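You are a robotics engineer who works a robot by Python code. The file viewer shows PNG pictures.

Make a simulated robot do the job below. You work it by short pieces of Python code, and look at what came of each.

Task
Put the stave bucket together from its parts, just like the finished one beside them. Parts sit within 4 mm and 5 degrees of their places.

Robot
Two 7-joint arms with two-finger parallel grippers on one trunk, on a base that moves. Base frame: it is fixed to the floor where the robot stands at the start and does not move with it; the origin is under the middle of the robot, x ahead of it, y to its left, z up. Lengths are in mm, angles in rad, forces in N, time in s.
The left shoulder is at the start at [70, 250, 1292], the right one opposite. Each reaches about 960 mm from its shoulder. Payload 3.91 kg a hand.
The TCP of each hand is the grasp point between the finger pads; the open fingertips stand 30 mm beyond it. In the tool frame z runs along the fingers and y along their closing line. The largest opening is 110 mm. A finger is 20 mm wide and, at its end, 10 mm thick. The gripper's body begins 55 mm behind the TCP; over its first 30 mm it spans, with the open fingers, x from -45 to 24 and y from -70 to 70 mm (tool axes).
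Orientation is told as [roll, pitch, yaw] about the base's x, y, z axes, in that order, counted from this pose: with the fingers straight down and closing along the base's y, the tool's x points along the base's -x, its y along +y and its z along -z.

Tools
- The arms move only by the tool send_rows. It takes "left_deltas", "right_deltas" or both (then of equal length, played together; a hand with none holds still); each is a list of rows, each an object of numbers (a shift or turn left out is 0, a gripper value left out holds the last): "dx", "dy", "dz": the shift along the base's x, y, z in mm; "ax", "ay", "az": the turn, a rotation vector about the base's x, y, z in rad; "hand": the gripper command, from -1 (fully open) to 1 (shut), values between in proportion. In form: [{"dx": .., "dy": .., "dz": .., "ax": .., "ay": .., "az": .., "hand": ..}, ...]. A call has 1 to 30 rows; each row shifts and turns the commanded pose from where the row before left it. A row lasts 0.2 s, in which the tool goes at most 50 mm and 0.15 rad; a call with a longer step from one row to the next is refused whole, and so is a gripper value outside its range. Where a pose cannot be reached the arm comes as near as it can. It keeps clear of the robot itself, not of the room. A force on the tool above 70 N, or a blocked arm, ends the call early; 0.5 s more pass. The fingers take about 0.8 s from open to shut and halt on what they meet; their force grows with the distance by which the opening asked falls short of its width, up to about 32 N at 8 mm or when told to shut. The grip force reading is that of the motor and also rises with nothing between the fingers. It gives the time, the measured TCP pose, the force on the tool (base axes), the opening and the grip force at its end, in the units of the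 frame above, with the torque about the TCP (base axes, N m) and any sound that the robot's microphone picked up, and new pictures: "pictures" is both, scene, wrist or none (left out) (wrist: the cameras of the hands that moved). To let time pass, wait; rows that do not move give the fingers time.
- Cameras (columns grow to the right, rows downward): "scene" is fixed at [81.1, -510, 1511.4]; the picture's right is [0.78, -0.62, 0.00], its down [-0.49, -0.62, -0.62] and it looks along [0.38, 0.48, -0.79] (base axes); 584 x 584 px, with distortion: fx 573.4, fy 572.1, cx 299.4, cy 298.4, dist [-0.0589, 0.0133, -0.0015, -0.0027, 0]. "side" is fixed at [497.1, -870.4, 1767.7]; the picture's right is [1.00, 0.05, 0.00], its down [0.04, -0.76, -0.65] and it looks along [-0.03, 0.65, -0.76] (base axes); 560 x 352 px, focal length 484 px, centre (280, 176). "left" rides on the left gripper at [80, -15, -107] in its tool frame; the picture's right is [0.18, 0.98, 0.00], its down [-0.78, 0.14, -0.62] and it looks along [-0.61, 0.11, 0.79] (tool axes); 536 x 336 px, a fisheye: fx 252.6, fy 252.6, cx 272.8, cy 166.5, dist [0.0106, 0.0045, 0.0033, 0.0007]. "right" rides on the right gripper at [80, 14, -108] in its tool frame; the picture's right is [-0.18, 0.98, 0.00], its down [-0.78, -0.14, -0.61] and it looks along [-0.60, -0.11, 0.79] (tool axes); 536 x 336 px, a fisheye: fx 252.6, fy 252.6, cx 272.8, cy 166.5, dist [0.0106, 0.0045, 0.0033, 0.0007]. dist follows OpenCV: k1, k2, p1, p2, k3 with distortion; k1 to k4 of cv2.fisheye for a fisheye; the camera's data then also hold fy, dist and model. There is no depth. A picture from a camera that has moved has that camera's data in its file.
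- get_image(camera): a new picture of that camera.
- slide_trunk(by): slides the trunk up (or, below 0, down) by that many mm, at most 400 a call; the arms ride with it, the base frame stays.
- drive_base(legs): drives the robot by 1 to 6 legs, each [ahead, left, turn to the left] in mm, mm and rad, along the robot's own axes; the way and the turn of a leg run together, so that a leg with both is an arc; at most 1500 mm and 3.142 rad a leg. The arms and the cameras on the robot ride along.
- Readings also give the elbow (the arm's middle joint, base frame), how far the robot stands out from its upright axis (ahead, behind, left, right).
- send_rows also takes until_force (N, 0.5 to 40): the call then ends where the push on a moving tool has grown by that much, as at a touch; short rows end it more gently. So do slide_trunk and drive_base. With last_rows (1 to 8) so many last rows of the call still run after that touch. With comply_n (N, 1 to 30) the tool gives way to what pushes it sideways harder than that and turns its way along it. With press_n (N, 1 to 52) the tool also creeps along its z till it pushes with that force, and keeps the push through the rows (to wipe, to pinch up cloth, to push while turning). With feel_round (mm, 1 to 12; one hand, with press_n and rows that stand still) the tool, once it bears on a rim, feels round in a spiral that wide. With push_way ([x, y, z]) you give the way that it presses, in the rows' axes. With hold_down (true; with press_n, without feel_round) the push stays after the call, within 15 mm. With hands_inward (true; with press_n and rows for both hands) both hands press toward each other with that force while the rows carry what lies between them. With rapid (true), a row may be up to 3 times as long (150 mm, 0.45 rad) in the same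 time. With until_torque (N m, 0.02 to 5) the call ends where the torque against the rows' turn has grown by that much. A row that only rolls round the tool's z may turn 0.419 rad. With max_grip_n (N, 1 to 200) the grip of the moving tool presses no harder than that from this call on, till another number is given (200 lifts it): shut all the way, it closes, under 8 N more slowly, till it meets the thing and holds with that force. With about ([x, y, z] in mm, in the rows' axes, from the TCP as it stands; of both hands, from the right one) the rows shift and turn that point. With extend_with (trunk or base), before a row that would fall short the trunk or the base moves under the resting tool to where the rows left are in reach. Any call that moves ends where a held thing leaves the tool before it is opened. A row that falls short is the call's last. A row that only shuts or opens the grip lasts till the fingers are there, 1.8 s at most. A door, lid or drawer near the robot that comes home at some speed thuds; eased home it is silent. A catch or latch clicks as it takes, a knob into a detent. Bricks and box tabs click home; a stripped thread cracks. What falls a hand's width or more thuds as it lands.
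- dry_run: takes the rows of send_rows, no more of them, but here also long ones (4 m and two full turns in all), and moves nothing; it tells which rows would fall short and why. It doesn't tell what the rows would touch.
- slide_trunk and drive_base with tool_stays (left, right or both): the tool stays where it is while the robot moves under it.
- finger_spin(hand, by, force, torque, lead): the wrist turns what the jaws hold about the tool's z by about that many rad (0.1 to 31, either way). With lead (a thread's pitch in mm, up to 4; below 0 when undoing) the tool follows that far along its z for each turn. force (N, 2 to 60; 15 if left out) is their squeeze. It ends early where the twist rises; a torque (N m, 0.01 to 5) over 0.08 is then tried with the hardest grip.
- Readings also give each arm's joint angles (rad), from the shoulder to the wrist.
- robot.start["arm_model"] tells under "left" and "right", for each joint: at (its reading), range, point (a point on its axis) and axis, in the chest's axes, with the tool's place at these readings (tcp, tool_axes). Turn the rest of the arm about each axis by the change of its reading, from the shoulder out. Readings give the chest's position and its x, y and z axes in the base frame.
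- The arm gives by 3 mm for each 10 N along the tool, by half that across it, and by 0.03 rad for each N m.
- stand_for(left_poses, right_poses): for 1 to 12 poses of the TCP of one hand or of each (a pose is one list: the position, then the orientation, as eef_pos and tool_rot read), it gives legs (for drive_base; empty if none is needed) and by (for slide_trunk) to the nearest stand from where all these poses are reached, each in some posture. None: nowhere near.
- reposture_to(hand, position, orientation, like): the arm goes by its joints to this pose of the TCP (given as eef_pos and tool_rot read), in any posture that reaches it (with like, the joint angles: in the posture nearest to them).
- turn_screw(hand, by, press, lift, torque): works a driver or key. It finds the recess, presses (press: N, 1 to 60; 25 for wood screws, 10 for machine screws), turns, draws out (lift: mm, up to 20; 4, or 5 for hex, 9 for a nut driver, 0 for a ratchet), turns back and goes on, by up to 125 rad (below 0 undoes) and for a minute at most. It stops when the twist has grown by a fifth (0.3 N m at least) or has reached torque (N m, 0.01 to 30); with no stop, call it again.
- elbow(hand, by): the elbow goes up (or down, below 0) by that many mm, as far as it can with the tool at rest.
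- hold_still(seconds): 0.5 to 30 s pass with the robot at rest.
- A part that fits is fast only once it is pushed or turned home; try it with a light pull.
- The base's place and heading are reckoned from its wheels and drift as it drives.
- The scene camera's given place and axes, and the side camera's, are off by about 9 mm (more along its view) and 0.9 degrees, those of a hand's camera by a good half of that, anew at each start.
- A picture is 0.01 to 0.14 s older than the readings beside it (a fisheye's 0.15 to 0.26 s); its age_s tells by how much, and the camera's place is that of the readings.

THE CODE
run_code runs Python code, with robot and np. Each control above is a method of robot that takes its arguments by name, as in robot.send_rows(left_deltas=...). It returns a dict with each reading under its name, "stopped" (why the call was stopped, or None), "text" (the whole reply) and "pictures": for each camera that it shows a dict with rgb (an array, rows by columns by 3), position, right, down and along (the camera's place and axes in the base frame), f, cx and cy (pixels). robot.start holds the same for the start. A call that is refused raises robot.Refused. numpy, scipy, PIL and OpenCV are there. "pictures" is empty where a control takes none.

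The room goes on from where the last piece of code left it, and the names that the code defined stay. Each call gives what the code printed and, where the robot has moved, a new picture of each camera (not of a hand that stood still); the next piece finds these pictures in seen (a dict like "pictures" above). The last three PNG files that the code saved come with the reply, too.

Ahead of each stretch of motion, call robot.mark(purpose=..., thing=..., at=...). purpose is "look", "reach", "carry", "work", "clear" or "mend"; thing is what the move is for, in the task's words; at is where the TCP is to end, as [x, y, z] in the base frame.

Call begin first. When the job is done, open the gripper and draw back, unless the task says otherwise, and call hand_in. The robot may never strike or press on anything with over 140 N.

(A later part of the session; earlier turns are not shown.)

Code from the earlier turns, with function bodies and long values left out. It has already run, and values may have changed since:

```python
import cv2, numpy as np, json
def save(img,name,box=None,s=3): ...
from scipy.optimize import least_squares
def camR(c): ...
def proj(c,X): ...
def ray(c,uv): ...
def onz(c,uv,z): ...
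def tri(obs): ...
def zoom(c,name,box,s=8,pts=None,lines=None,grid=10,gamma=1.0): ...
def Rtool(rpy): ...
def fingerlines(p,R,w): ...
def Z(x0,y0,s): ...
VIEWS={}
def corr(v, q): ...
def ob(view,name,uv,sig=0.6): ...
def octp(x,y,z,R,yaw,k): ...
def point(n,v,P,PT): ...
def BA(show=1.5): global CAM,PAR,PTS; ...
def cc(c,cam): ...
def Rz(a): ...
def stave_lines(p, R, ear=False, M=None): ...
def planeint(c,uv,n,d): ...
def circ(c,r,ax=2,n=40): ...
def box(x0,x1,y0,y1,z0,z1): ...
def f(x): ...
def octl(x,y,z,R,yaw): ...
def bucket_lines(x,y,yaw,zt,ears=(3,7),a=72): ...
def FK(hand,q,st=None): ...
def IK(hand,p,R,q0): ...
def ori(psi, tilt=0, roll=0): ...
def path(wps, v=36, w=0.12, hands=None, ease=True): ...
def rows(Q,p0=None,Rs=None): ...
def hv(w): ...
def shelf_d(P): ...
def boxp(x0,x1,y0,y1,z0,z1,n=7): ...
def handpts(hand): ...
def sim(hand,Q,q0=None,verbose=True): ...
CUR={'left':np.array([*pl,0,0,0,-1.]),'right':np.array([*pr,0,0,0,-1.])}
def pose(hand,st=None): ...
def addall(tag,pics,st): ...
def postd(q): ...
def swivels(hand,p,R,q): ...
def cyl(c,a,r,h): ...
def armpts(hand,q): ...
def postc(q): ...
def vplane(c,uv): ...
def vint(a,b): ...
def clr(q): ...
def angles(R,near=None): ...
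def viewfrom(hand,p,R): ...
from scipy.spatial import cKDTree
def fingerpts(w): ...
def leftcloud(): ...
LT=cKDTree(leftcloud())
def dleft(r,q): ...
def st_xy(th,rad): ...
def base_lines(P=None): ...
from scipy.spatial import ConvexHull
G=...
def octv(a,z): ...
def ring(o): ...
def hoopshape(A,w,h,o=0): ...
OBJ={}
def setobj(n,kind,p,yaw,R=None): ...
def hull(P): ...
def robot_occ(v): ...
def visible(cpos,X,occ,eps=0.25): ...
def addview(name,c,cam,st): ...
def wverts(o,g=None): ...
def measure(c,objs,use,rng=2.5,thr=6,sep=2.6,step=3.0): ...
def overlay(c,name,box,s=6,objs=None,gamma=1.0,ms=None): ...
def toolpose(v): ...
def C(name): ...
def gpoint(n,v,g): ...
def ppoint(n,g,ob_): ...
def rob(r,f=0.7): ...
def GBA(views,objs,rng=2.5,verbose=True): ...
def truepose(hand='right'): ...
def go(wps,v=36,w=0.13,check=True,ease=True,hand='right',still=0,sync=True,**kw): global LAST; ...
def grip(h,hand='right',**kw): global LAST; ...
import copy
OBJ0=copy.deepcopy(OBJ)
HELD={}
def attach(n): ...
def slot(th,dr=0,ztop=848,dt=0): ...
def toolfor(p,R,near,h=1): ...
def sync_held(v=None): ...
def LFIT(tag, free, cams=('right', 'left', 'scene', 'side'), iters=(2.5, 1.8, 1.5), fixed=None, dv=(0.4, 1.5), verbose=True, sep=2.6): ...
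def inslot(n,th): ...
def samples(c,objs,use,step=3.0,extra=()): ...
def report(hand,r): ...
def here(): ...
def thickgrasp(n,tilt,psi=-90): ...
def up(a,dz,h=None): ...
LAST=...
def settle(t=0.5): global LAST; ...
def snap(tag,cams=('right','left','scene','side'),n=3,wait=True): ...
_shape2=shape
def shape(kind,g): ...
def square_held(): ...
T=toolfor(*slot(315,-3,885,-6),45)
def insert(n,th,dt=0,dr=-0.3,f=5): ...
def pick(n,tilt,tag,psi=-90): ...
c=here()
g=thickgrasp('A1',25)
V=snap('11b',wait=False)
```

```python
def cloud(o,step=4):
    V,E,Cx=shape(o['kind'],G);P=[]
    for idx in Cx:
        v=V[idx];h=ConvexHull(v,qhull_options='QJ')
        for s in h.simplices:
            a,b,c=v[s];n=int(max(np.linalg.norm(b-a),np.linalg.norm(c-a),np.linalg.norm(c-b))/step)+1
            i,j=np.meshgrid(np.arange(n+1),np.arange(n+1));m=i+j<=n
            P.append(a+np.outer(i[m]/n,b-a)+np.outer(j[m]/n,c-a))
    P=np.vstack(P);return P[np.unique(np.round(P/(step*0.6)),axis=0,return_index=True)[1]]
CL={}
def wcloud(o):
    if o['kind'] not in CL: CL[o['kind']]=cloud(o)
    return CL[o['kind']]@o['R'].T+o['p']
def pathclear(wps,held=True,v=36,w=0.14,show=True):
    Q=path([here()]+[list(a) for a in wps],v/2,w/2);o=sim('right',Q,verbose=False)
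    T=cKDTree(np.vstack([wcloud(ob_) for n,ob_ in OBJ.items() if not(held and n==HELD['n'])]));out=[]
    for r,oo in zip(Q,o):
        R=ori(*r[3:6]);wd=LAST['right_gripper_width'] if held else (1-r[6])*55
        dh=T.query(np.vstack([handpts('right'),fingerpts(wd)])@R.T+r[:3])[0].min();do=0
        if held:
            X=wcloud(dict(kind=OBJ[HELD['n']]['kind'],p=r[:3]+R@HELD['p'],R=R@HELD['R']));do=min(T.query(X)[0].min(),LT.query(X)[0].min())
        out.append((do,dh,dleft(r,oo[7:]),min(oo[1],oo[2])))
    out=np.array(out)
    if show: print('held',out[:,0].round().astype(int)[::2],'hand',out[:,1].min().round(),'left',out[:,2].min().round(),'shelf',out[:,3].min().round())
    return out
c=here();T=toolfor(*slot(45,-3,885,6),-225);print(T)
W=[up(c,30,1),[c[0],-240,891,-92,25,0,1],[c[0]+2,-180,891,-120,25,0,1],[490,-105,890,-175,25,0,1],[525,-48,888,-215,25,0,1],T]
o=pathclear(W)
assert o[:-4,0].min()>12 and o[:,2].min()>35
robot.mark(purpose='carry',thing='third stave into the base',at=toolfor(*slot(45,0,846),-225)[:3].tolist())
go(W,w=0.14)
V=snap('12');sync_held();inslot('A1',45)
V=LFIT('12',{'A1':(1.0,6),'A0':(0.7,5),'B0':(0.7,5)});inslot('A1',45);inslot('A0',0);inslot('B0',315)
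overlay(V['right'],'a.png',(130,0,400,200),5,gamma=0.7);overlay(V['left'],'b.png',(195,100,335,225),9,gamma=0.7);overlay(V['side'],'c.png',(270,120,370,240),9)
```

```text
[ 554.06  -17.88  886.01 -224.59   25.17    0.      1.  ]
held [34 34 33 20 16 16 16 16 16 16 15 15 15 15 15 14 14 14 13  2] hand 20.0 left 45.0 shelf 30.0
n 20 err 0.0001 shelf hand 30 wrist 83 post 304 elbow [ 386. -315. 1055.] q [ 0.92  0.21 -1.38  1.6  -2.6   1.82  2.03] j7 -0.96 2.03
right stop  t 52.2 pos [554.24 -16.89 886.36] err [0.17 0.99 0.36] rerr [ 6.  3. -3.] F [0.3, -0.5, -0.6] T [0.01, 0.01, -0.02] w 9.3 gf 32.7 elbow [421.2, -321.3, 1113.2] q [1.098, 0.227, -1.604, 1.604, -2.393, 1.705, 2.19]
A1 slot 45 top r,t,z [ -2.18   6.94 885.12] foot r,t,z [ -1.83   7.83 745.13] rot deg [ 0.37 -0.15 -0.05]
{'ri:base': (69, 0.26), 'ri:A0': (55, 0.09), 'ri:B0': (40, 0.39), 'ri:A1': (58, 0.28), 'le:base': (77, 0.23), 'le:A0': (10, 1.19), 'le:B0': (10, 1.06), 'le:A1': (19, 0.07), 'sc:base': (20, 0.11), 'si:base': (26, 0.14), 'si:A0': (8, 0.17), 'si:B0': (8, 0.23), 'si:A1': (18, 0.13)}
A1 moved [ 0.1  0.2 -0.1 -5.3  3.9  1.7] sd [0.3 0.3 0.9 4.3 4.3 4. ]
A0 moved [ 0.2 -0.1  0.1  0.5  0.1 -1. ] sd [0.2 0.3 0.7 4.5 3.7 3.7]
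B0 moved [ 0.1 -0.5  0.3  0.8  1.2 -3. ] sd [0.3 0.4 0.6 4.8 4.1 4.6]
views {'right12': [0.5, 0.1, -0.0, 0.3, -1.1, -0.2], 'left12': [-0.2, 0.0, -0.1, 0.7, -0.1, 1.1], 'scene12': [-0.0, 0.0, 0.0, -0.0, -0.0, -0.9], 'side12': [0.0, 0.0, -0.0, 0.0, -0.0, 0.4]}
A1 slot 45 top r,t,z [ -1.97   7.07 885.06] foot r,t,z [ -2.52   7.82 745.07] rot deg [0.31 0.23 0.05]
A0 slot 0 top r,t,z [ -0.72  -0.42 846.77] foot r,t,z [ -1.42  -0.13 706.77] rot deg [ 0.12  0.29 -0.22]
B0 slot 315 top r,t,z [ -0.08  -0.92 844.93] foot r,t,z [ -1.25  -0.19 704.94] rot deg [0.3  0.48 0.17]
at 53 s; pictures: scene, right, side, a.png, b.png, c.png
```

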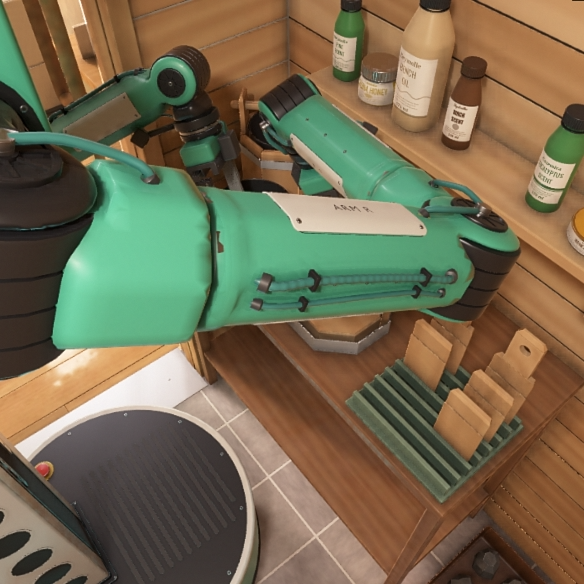

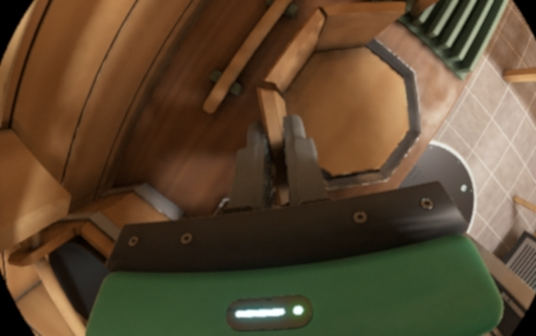

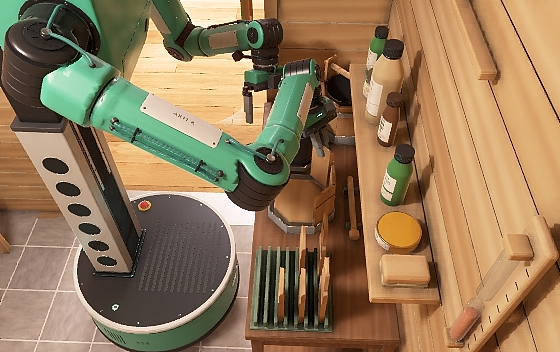

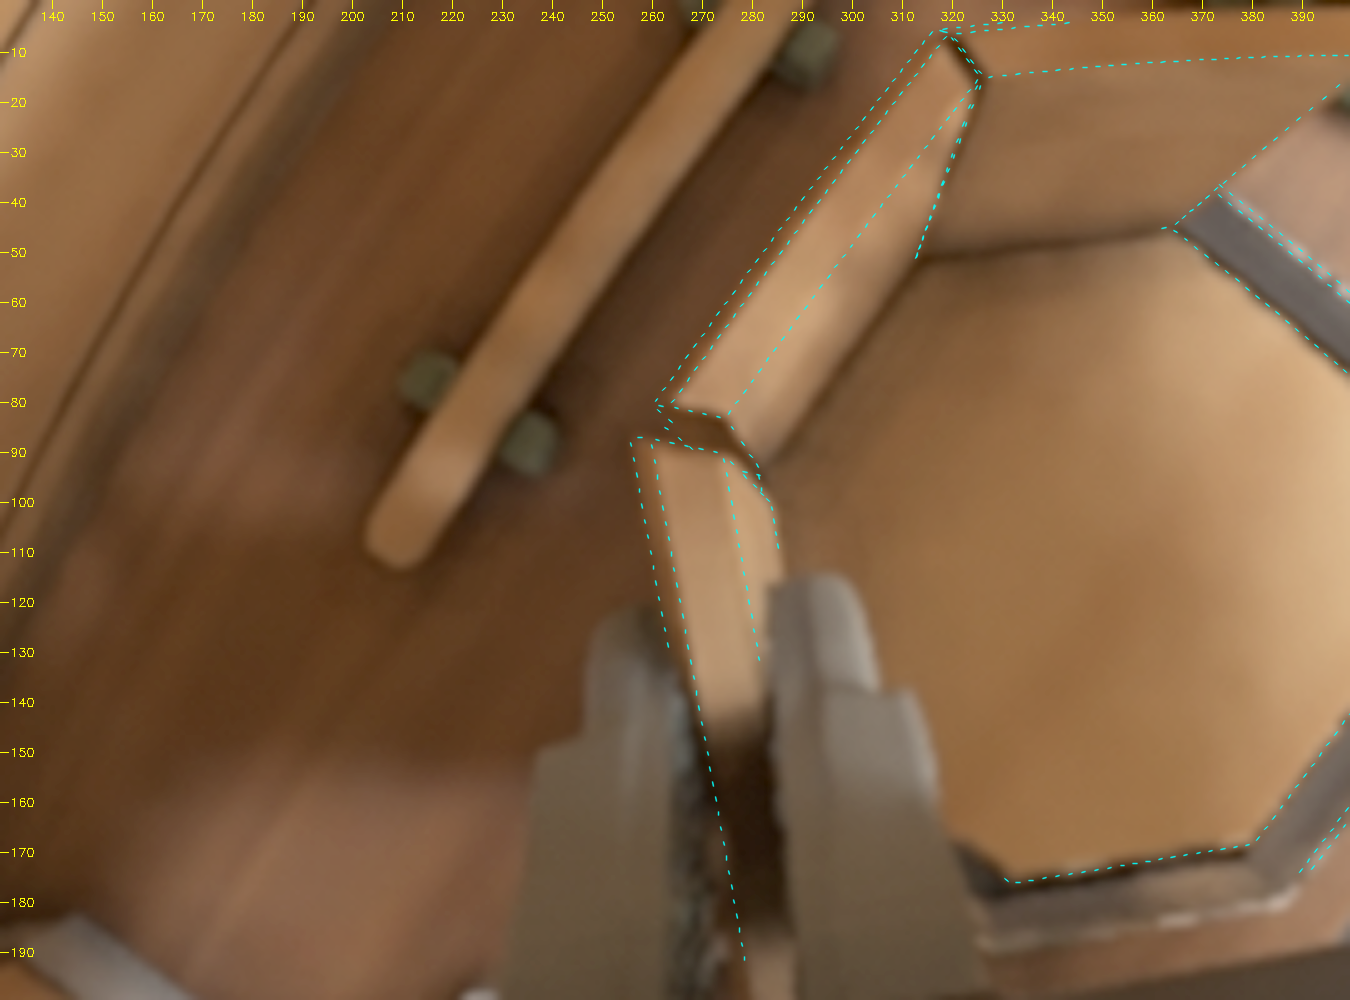

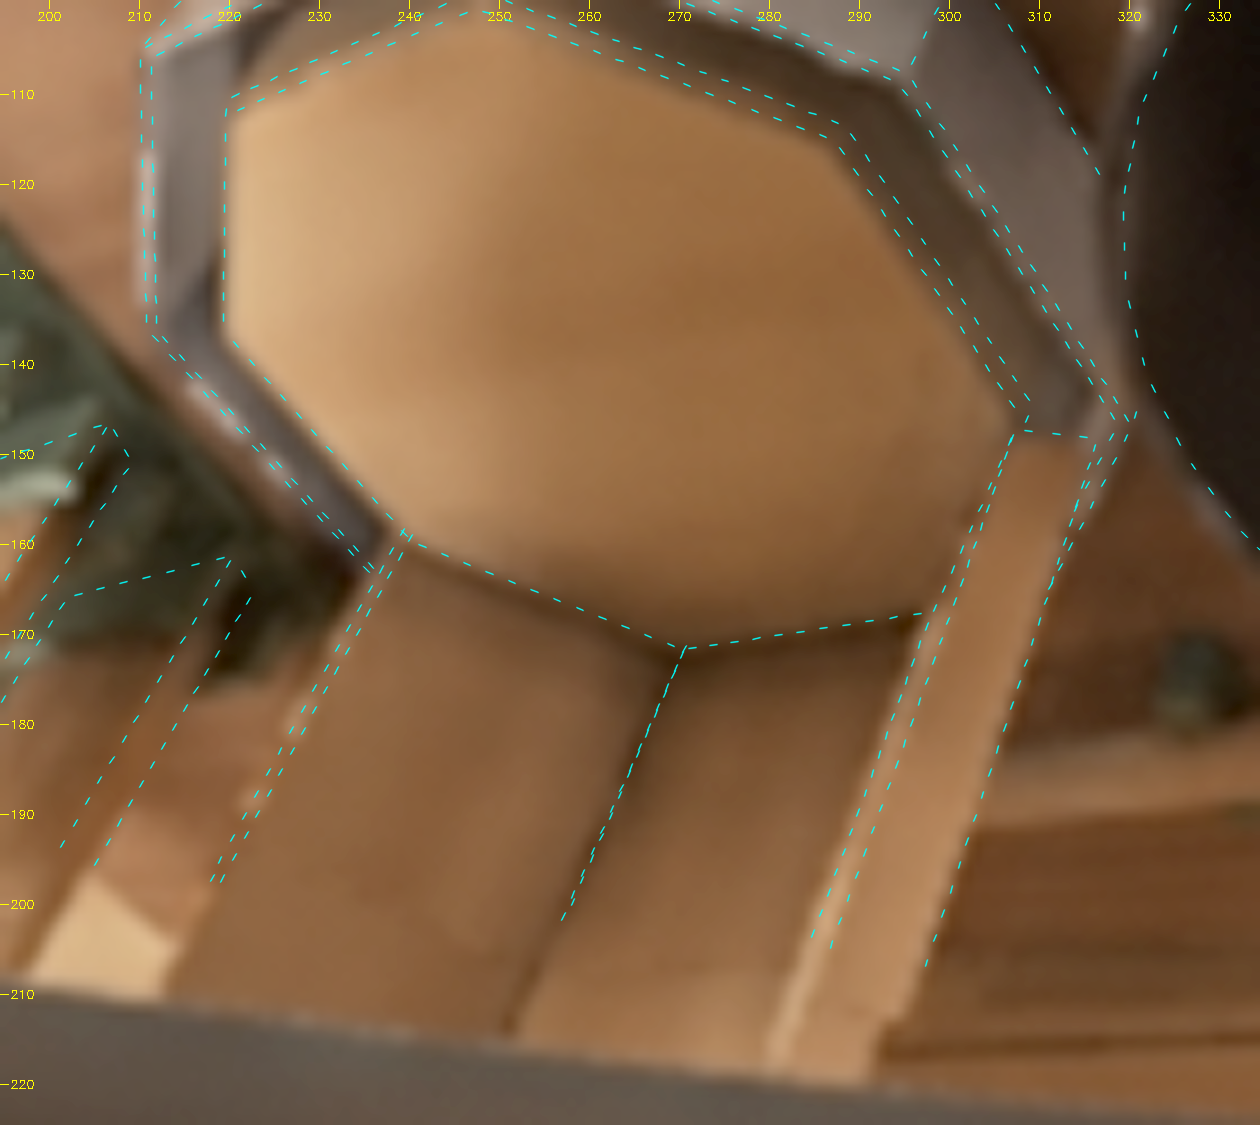

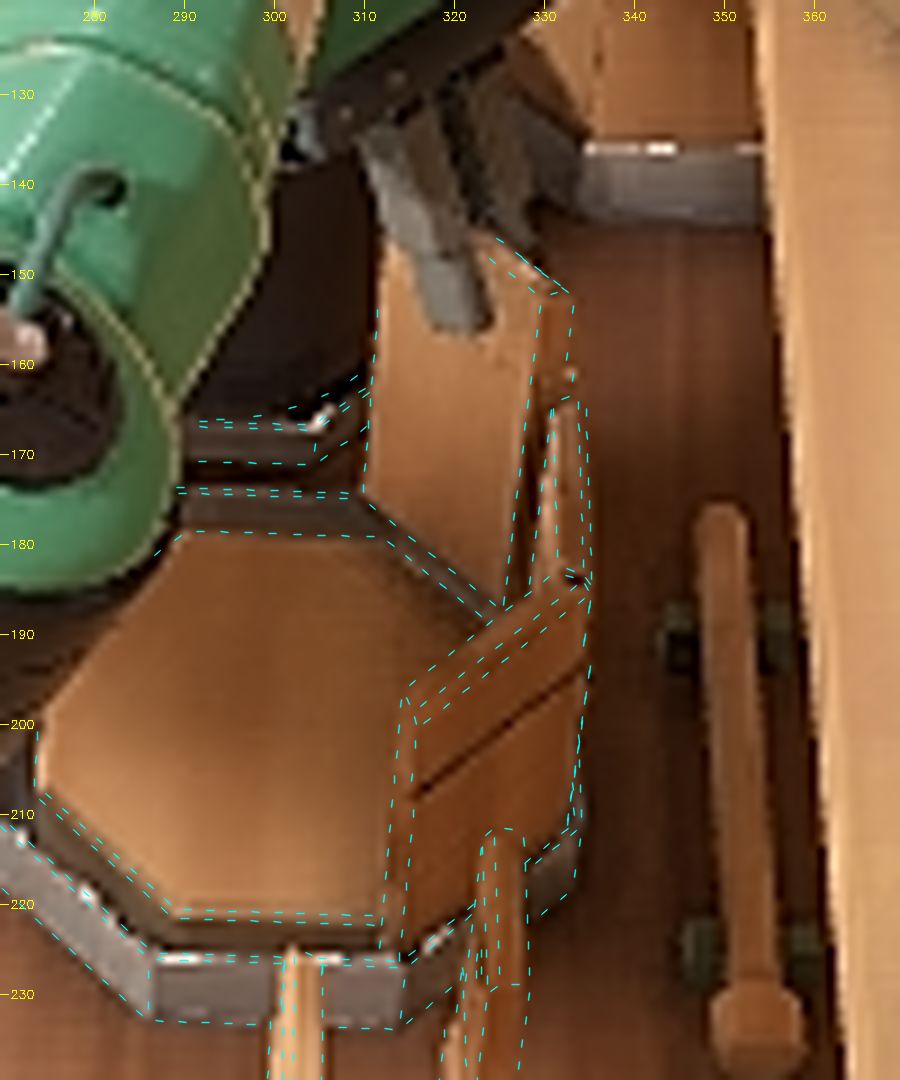

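```python
zt=insert('A1',45,0.0,-0.5)
V=snap('13');sync_held();V=LFIT('13',{'A1':(0.7,5),'A0':(0.7,5),'B0':(0.7,5)},iters=(2,1.5));inslot('A1',45);inslot('A0',0);inslot('B0',315)
overlay(V['right'],'a.png',(200,0,470,220),5,gamma=0.7)
```

```text
n 11 err 0.0001 shelf hand 21 wrist 68 post 304 elbow [ 414. -315. 1095.] q [ 1.05  0.22 -1.64  1.52 -2.44  1.62  2.18] j7 2.18 2.19
right stop stopped in row 11 (right hand): the force on the tool change t 55.9 pos [559.45 -21.16 844.53] err [-0.73 -0.75  1.43] rerr [-2.  1.  1.] F [0.8, 1.4, -0.2] T [0.1, 0.0, 0.04] w 9.3 gf 32.0 elbow [412.5, -317.2, 1097.8] q [1.054, 0.22, -1.635, 1.531, -2.443, 1.63, 2.178]
A1 slot 45 top r,t,z [ -1.33  -0.02 843.44] foot r,t,z [ -1.6   -0.17 703.44] rot deg [-0.06  0.11  0.05]
{'ri:base': (51, 0.22), 'ri:A0': (84, 0.44), 'ri:B0': (25, 0.37), 'ri:A1': (46, 0.29), 'le:base': (77, 0.21), 'le:A0': (11, 0.7), 'le:B0': (11, 0.8), 'le:A1': (22, 0.18), 'sc:base': (3, 0.25), 'si:base': (26, 0.14), 'si:A0': (7, 0.28), 'si:B0': (10, 0.31), 'si:A1': (5, 0.17)}
A1 moved [-0.1 -0.2 -0.1 -0.4  0.2 -1.7] sd [0.5 0.5 0.7 4.3 4.5 3.9]
A0 moved [-0.2 -0.1 -0.2 -1.1  1.8  0.8] sd [0.3 0.6 0.7 4.6 3.8 4. ]
B0 moved [-0.6 -0.1 -0.1 -0.9 -0.3 -1.7] sd [0.4 0.6 0.7 4.7 4.1 4.7]
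views {'right13': [0.4, -0.1, -0.6, -0.6, -2.6, -0.3], 'left13': [-0.1, -0.2, -0.3, 0.3, -0.8, 1.0], 'scene13': [-0.0, 0.0, 0.0, 0.2, -0.0, -0.7], 'side13': [0.1, -0.0, -0.0, -0.1, 0.1, 0.6]}
A1 slot 45 top r,t,z [ -1.52  -0.16 843.29] foot r,t,z [ -1.87  -0.37 703.29] rot deg [-0.09  0.14 -0.04]
A0 slot 0 top r,t,z [ -0.88  -0.57 846.54] foot r,t,z [ -1.84  -0.42 706.54] rot deg [ 0.06  0.39 -0.17]
B0 slot 315 top r,t,z [ -0.41  -1.45 844.83] foot r,t,z [ -1.47  -0.77 704.84] rot deg [0.28 0.43 0.07]
at 56 s; pictures: scene, right, side, a.png
```

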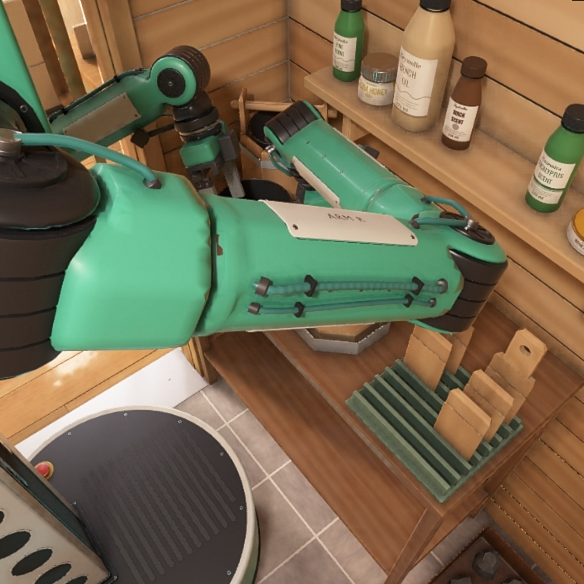

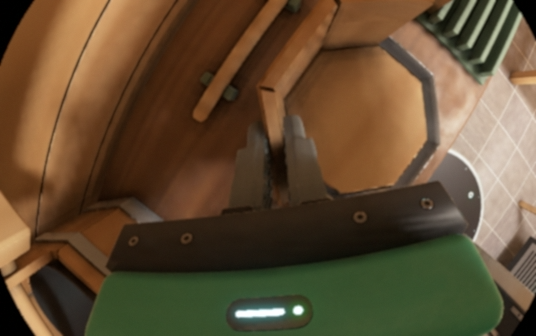

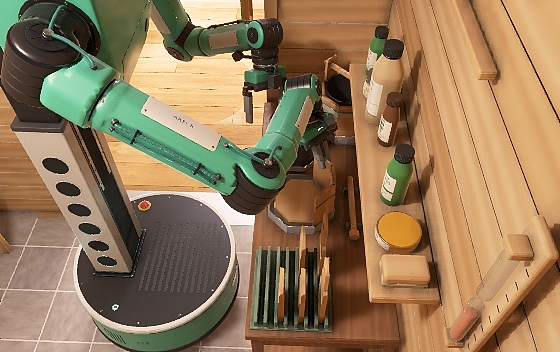

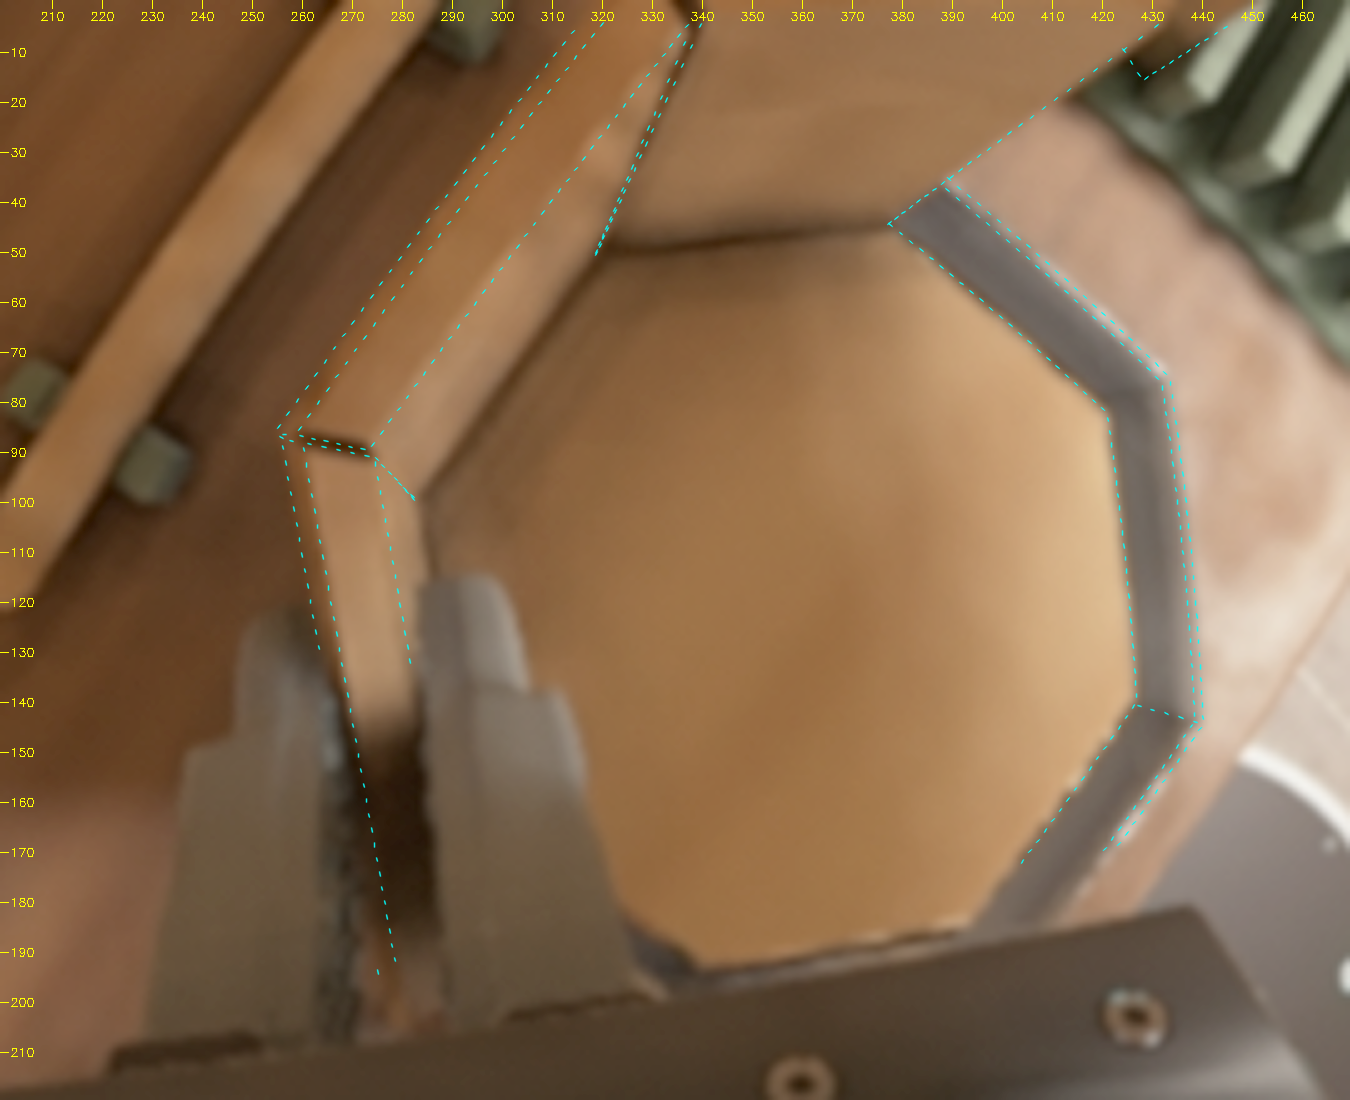

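```python
def shape(kind,g):
    if kind!='ear': return _shape2(kind,g)
    V,E,Cx=_shape2(kind,g);V=V.copy();V[[17,18,21,22],2]-=g['ec']
    V=np.vstack([V,[(t,s*(g['ew']/2-g['ec']),g['eh']) for t in (g['e0'],g['e0']+g['et']) for s in(1,-1)]])
    E=[e for e in E if e not in((17,18),(21,22))]+[(48,49),(50,51),(17,48),(18,49),(21,50),(22,51),(48,50),(49,51),(17,21),(18,22)];Cx=Cx[:2]+[Cx[2]+[48,49,50,51]]
    return V,E,Cx
G.update(e0=0,et=7.3,eh=73,ec=7,hole=45,hr=8.3,ew=44);CL.pop('ear',None)
def fitshape(vs,names,keys,poses=True,rng=2.0):
    MS=[]
    for vn,objs in vs:
        c=C(vn)
        for m in measure(c,objs,names,rng=rng,thr=4,sep=2.2,step=2): MS.append((c,objs[m[0]],m))
    groups={}
    for c,o,m in MS: groups.setdefault((id(c),m[0]),(c,o,[]))[2].append(m)
    groups=[(c,o,k[1],[np.array([m[j] for m in l]) for j in range(1,7)]) for k,(c,o,l) in groups.items()]
    def res(x):
        g=dict(G);g.update({k:G[k]+x[i] for i,k in enumerate(keys)});r=[]
        for c,o,n,(i,j,s,m,nr,wt) in groups:
            W=shape(o['kind'],g)[0]@o['R'].T+o['p']+x[len(keys)+3*names.index(n):][:3]
            r.append(rob(((proj(c,W[i]+(W[j]-W[i])*s[:,None])-m)*nr).sum(1),0.6)*np.sqrt(wt)/0.7)
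        return np.concatenate(r+[x[:len(keys)]/3,x[len(keys):]/0.5])
    o=least_squares(res,np.zeros(len(keys)+3*len(names)),diff_step=None)
    for i,k in enumerate(keys): G[k]+=o.x[i]
    print(len(MS),{k:round(G[k],1) for k in keys},o.x[len(keys):])
rack=copy.deepcopy({n:OBJ0[n] for n in('A2','A3','B1','B2','B3')})
for it in range(2): fitshape([(v,rack) for v in('right8','right9','right11','right11b','scene5','scene12','left2')],['A3','B3'],['et','eh','ec','hole','hr','ew'])
overlay(C('right11b'),'a.png',(360,40,536,220),6,objs=rack,gamma=0.7)
cd=C('side8');cs=C('scene0');zd=Z(320,40,4);zs=Z(300,0,4)
for zz in (996,1000,1004): print(zz,onz(cs,[zs(130,395),zs(830,880)],zz)[:,:2].ravel(),onz(cd,[zd(128,220),zd(200,1033)],zz)[:,:2].ravel())
v=VIEWS['side8'];sh=[np.array([(621.5-0.0135*y,y,z) for y in np.linspace(-500,100,20)]) for z in(1000,980)]
zoom(cd,'b.png',(220,200,390,310),8,lines=[proj(cd,l@v['Rr'].T+v['pr']) for l in box(-24,24,-55,55,-55,-105)]+[proj(cd,l) for l in sh])
c=C('right8');zoom(C('right12'),'c.png',(0,60,160,300),4,lines=[proj(C('right12'),l) for l in sh],gamma=0.7)
```

```text
1090 {'et': np.float64(8.3), 'eh': np.float64(73.6), 'ec': np.float64(7.4), 'hole': np.float64(46.6), 'hr': np.float64(8.8), 'ew': np.float64(43.8)} [-0.86  0.72  0.3  -0.36  0.37 -0.17]
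1075 {'et': np.float64(8.3), 'eh': np.float64(73.6), 'ec': np.float64(7.6), 'hole': np.float64(46.5), 'hr': np.float64(8.9), 'ew': np.float64(43.7)} [-0.83  0.68  0.31 -0.35  0.37 -0.14]
996 [ 622.8    94.04  627.15 -260.43] [ 623.07   46.68  629.7  -488.3 ]
1000 [ 618.67   89.37  622.98 -262.4 ] [ 622.41   41.95  629.01 -490.27]
1004 [ 614.53   84.7   618.8  -264.37] [ 621.75   37.23  628.32 -492.24]
at 56 s; pictures: a.png, b.png, c.png
```

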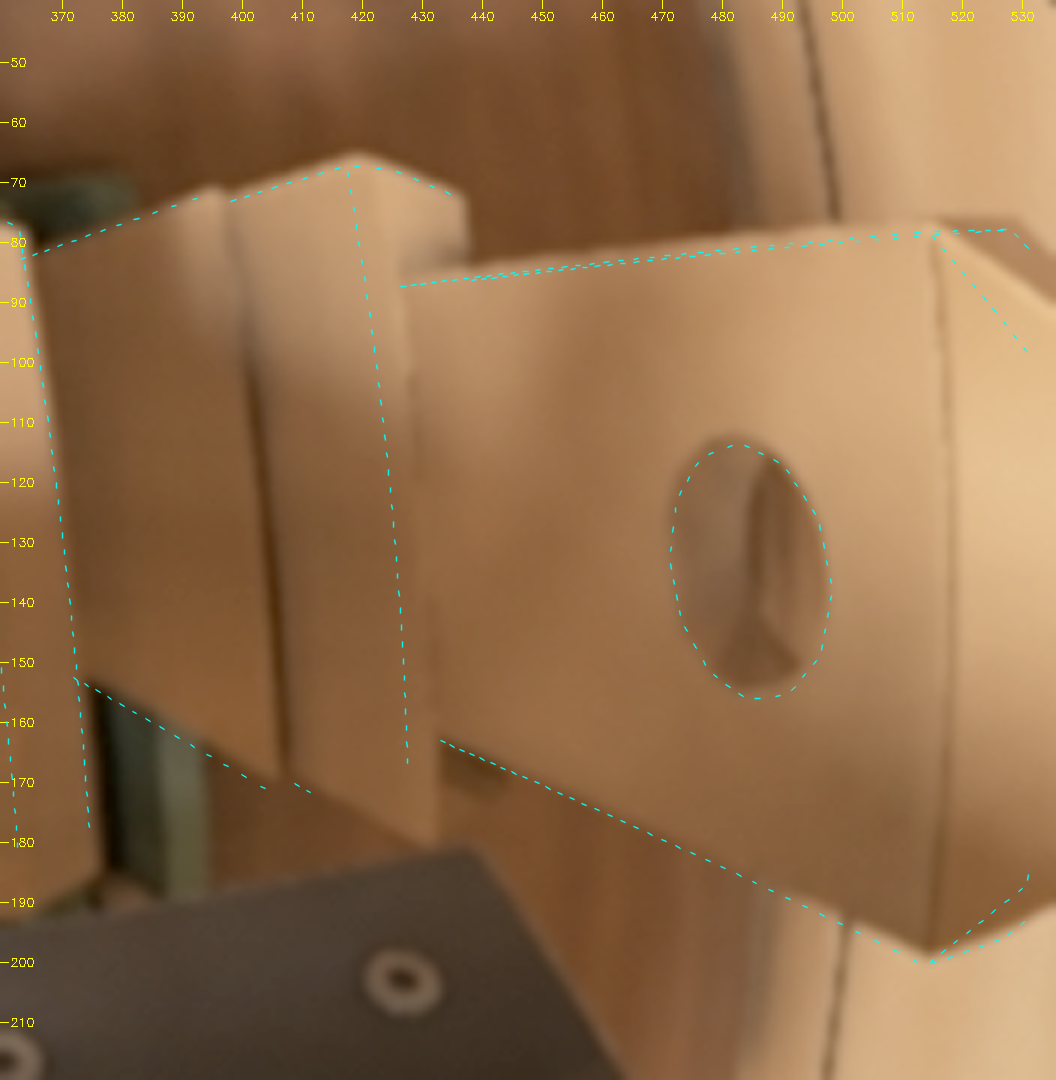

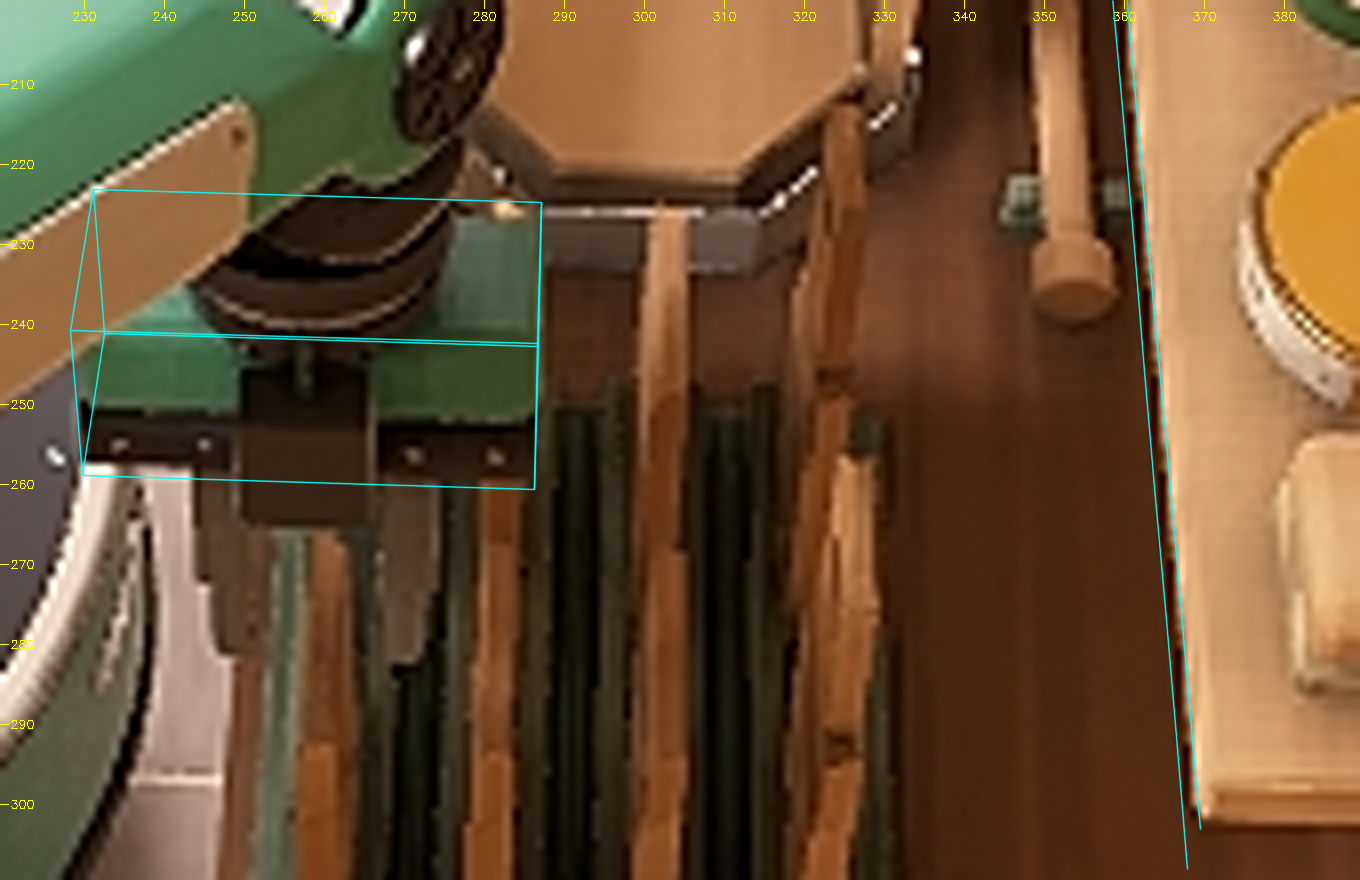

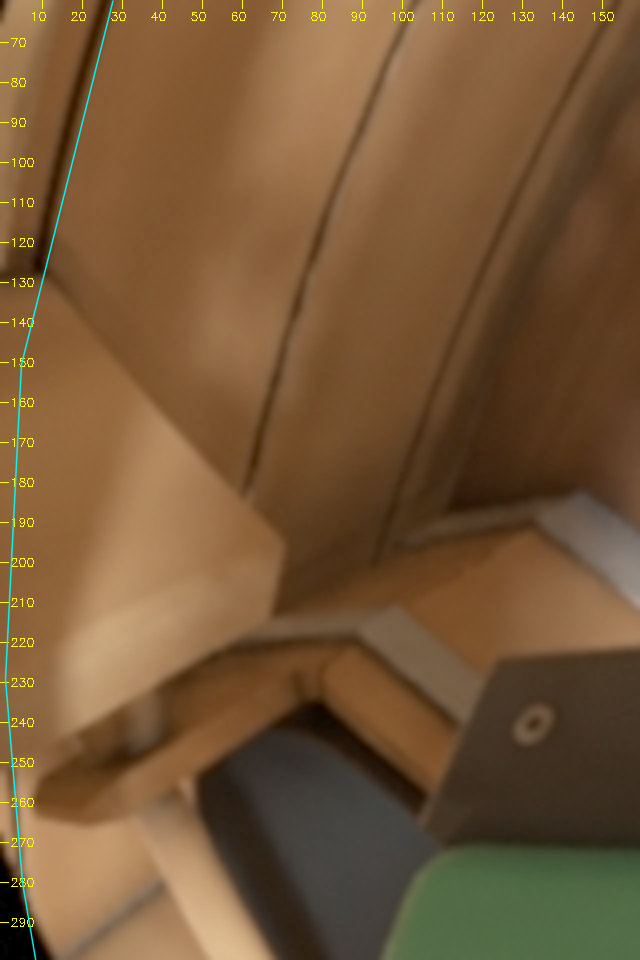

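```python
def shelf_d(P):
    P=np.atleast_2d(P);ex=623-0.0125*P[:,1]
    dx=ex-P[:,0];dz=np.maximum(976-P[:,2],P[:,2]-999)
    d=np.where((dx<0)&(dz<0),np.maximum(dx,dz),np.hypot(np.maximum(dx,0),np.maximum(dz,0)))
    db=np.hypot(np.maximum(ex+22-P[:,0],0),np.maximum(1000-P[:,2],0))
    return np.minimum(d,db)
OBJ['A3']['p']=OBJ0['A3']['p']+[-0.6,0.5,0];OBJ['B3']=copy.deepcopy(OBJ0['B3'])
robot.mark(purpose='clear',thing='third stave',at=up(here(),45)[:3].tolist())
grip(hv(28));c=here()
g=thickgrasp('A3',15);print(g)
W=[[c[0]-6,c[1]+5,c[2]+45,*c[3:6],hv(28)],[515,-90,935,-175,22,0,hv(30)],[525,-225,960,-110,16,0,hv(30)],up(g-[1,0,0,0,0,0,0],48,hv(30))]
o=pathclear(W,held=False)
robot.mark(purpose='reach',thing='first eared stave',at=g[:3].tolist())
go(W,w=0.14)
V=snap('14');V=LFIT('14',{'A3':(0.7,2),'B3':(0.7,2),'A1':(0.7,5),'A0':(0.7,5),'B0':(0.7,5)},iters=(2,1.5));inslot('A1',45);inslot('A0',0);inslot('B0',315)
overlay(V['right'],'a.png',(170,0,400,230),5,gamma=0.7)
v=VIEWS['side14'];zoom(V['side'],'b.png',(270,170,400,290),8,lines=[proj(cd,l@v['Rr'].T+v['pr']) for l in box(-24,24,-55,55,-55,-105)]+[proj(cd,l) for l in sh])
```

```text
right stop  t 56.9 pos [559.42 -21.77 845.35] err [-0.77 -1.35  2.25] rerr [-1.  1.  2.] F [-0.2, 1.5, -0.8] T [0.02, 0.02, -0.03] w 28.2 gf 0.1 elbow [411.6, -317.8, 1096.8] q [1.052, 0.22, -1.635, 1.531, -2.443, 1.63, 2.178]
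[ 561.82 -276.07  907.53  -88.78   15.      0.      0.42]
held [0 0 0 0 0 0 0 0 0 0 0 0 0 0 0 0 0 0 0 0] hand 4.0 left 39.0 shelf 11.0
n 20 err 0.0000 shelf hand 11 wrist 33 post 305 elbow [ 310. -568. 1262.] q [ 1.47  0.97 -1.84  1.77 -1.49  1.06 -0.85] j7 -0.85 2.19
right stop  t 61.8 pos [ 561.26 -275.48  955.05] err [ 0.44  0.59 -0.48] rerr [ 5.  2. -6.] F [-0.1, -0.8, 0.2] T [-0.01, 0.03, 0.02] w 29.0 gf 0.1 elbow [307.4, -571.0, 1256.8] q [1.428, 0.976, -1.789, 1.765, -1.511, 1.072, -0.846]
{'ri:base': (38, 0.11), 'ri:B0': (8, 0.81), 'ri:A3': (43, 0.27), 'ri:B3': (8, 0.57), 'le:base': (76, 0.2), 'le:A0': (12, 0.12), 'le:B0': (12, 0.29), 'le:A1': (20, 0.33), 'le:A3': (19, 0.2), 'si:base': (8, 0.24), 'si:A3': (22, 0.28), 'si:B3': (35, 0.37)}
A3 moved [-0.8 -0.   0.3  0.3 -2.8  0.2] sd [0.3 0.4 0.6 1.9 1.5 2. ]
B3 moved [-0.4 -0.1 -0.1 -0.  -1.2 -0.3] sd [0.4 0.6 0.7 2.  1.9 2. ]
A1 moved [ 0.4  0.5 -0.  -0.2  0.3 -1.1] sd [0.6 0.5 0.7 4.7 4.8 4.9]
A0 moved [ 0.2  0.1 -0.   0.6 -0.6  0.2] sd [0.6 0.6 0.7 4.8 4.7 4.9]
B0 moved [ 0.2  0.4  0.   1.1 -0.4 -0.6] sd [0.5 0.6 0.7 4.8 4.7 5. ]
views {'right14': [0.5, 0.3, 0.2, 2.1, -0.1, 0.7], 'left14': [-0.6, -0.5, -0.4, -0.8, 2.0, 1.3], 'scene14': [-0.0, 0.0, -0.0, 0.1, 0.5, 0.1], 'side14': [0.1, 0.0, -0.0, 0.1, 0.2, 0.0]}
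A1 slot 45 top r,t,z [ -0.91  -0.07 843.29] foot r,t,z [ -1.31  -0.27 703.29] rot deg [-0.08  0.16 -0.11]
A0 slot 0 top r,t,z [ -0.72  -0.43 846.54] foot r,t,z [ -1.59  -0.2  706.54] rot deg [ 0.09  0.36 -0.15]
B0 slot 315 top r,t,z [ -0.55  -1.06 844.84] foot r,t,z [ -1.67  -0.23 704.84] rot deg [0.34 0.46 0.04]
at 62 s; pictures: scene, right, side, a.png, b.png
```

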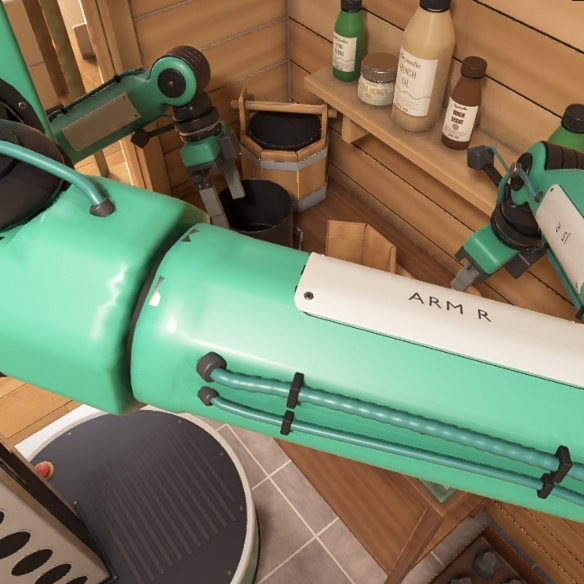

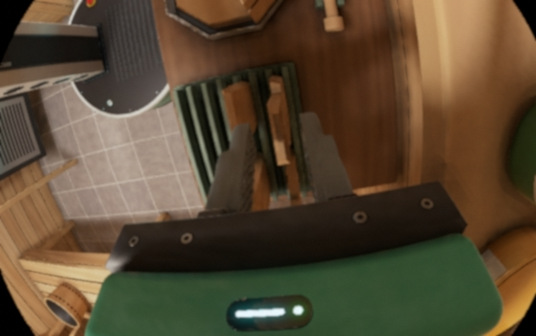

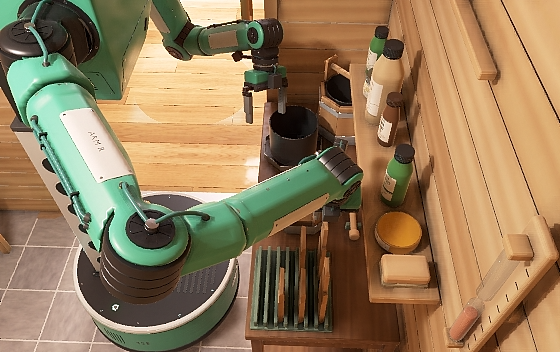

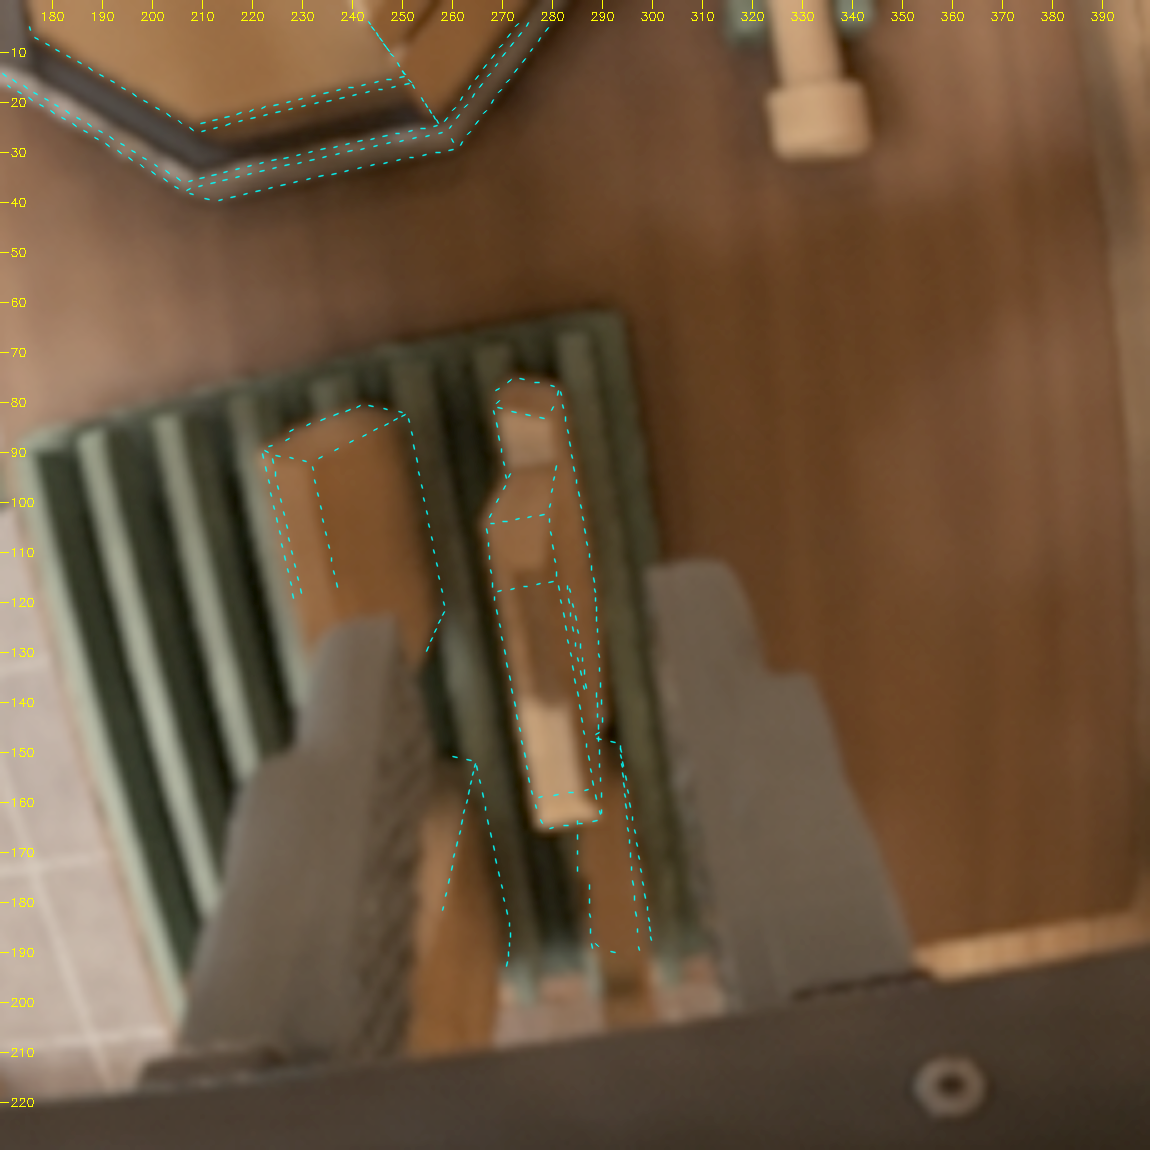

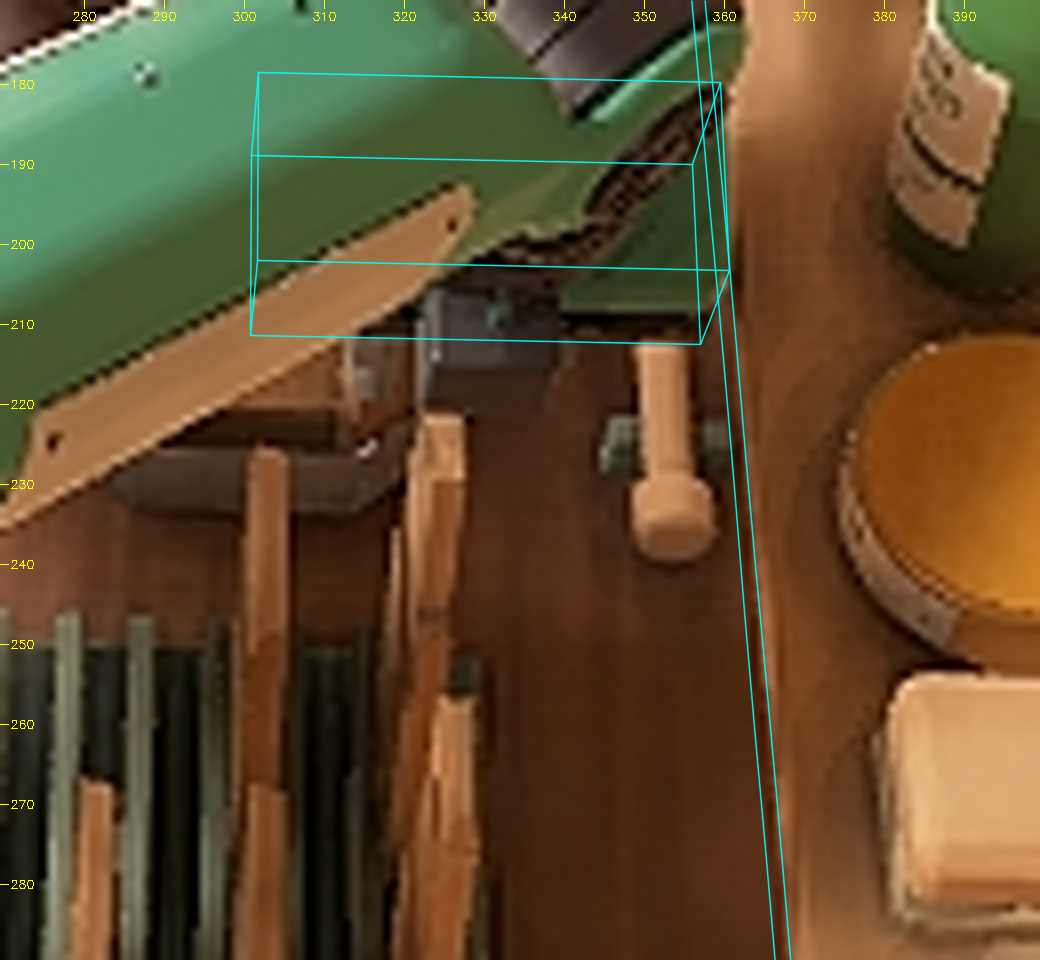

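```python
def pick2(n,tilt,psi=-90):
    g=thickgrasp(n,tilt,psi);go([g],v=16,still=1,w=0.14);grip(1);settle();attach(n)
    th=G['t2'] if OBJ[n]['kind']=='stave' else G['et'];e=HELD['p'][1]
    print('offset across',e-np.sign(e)*th/2);HELD['p'][1]=np.sign(e)*th/2;square_held()
    assert 5<LAST['right_gripper_width']<11
pick2('A3',15)
c=here();T=toolfor(*slot(90,-3,885,6),-180);print(T)
W=[up(c,32,1),[c[0]-6,c[1]+3,c[2]+100,*c[3:6],1],[c[0]-14,c[1]+35,c[2]+158,-98,15,0,1],[505,-120,c[2]+162,-145,15,0,1],toolfor(*slot(90,-25,975,22),-180),toolfor(*slot(90,-6,920,10),-180),T]
o=pathclear(W);print(robot.dry_run(right_deltas=rows(path([c]+W,36,0.14)))['text'])
V=snap('15',wait=False);overlay(V['right'],'a.png',(170,0,400,230),5,gamma=0.7)
```

```text
n 5 err 0.0000 shelf hand 10 wrist 33 post 668 elbow [ 315. -561. 1237.] q [ 1.36  0.94 -1.82  1.7  -1.55  1.   -0.87] j7 -0.87 -0.86
right stop  t 63.8 pos [ 560.9  -277.57  907.66] err [ 0.03 -1.43 -0.18] rerr [-8. -0. -6.] F [-0.1, -0.6, 0.6] T [-0.01, -0.02, -0.05] w 31.3 gf 0.0 elbow [316.6, -558.7, 1238.1] q [1.382, 0.941, -1.84, 1.714, -1.545, 0.997, -0.859]
right stop  t 64.4 pos [ 560.66 -275.84  908.39] err [-0.21  0.3   0.55] rerr [-8.  1. -4.] F [0.1, 0.0, 0.1] T [0.02, -0.03, 0.01] w 8.6 gf 32.3 elbow [315.2, -562.1, 1240.4] q [1.381, 0.939, -1.84, 1.712, -1.545, 0.995, -0.859]
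offset across 0.4351439692202046
[ 500.73   -5.3   944.82 -179.59   14.53    0.      1.  ]
held [32 32 30 26 22 23 20 25 25 27 36 46 56 52 42 30 15  8  6] hand 35.0 left 49.0 shelf 11.0
every row is in reach
at 65 s; pictures: scene, right, side, a.png
```

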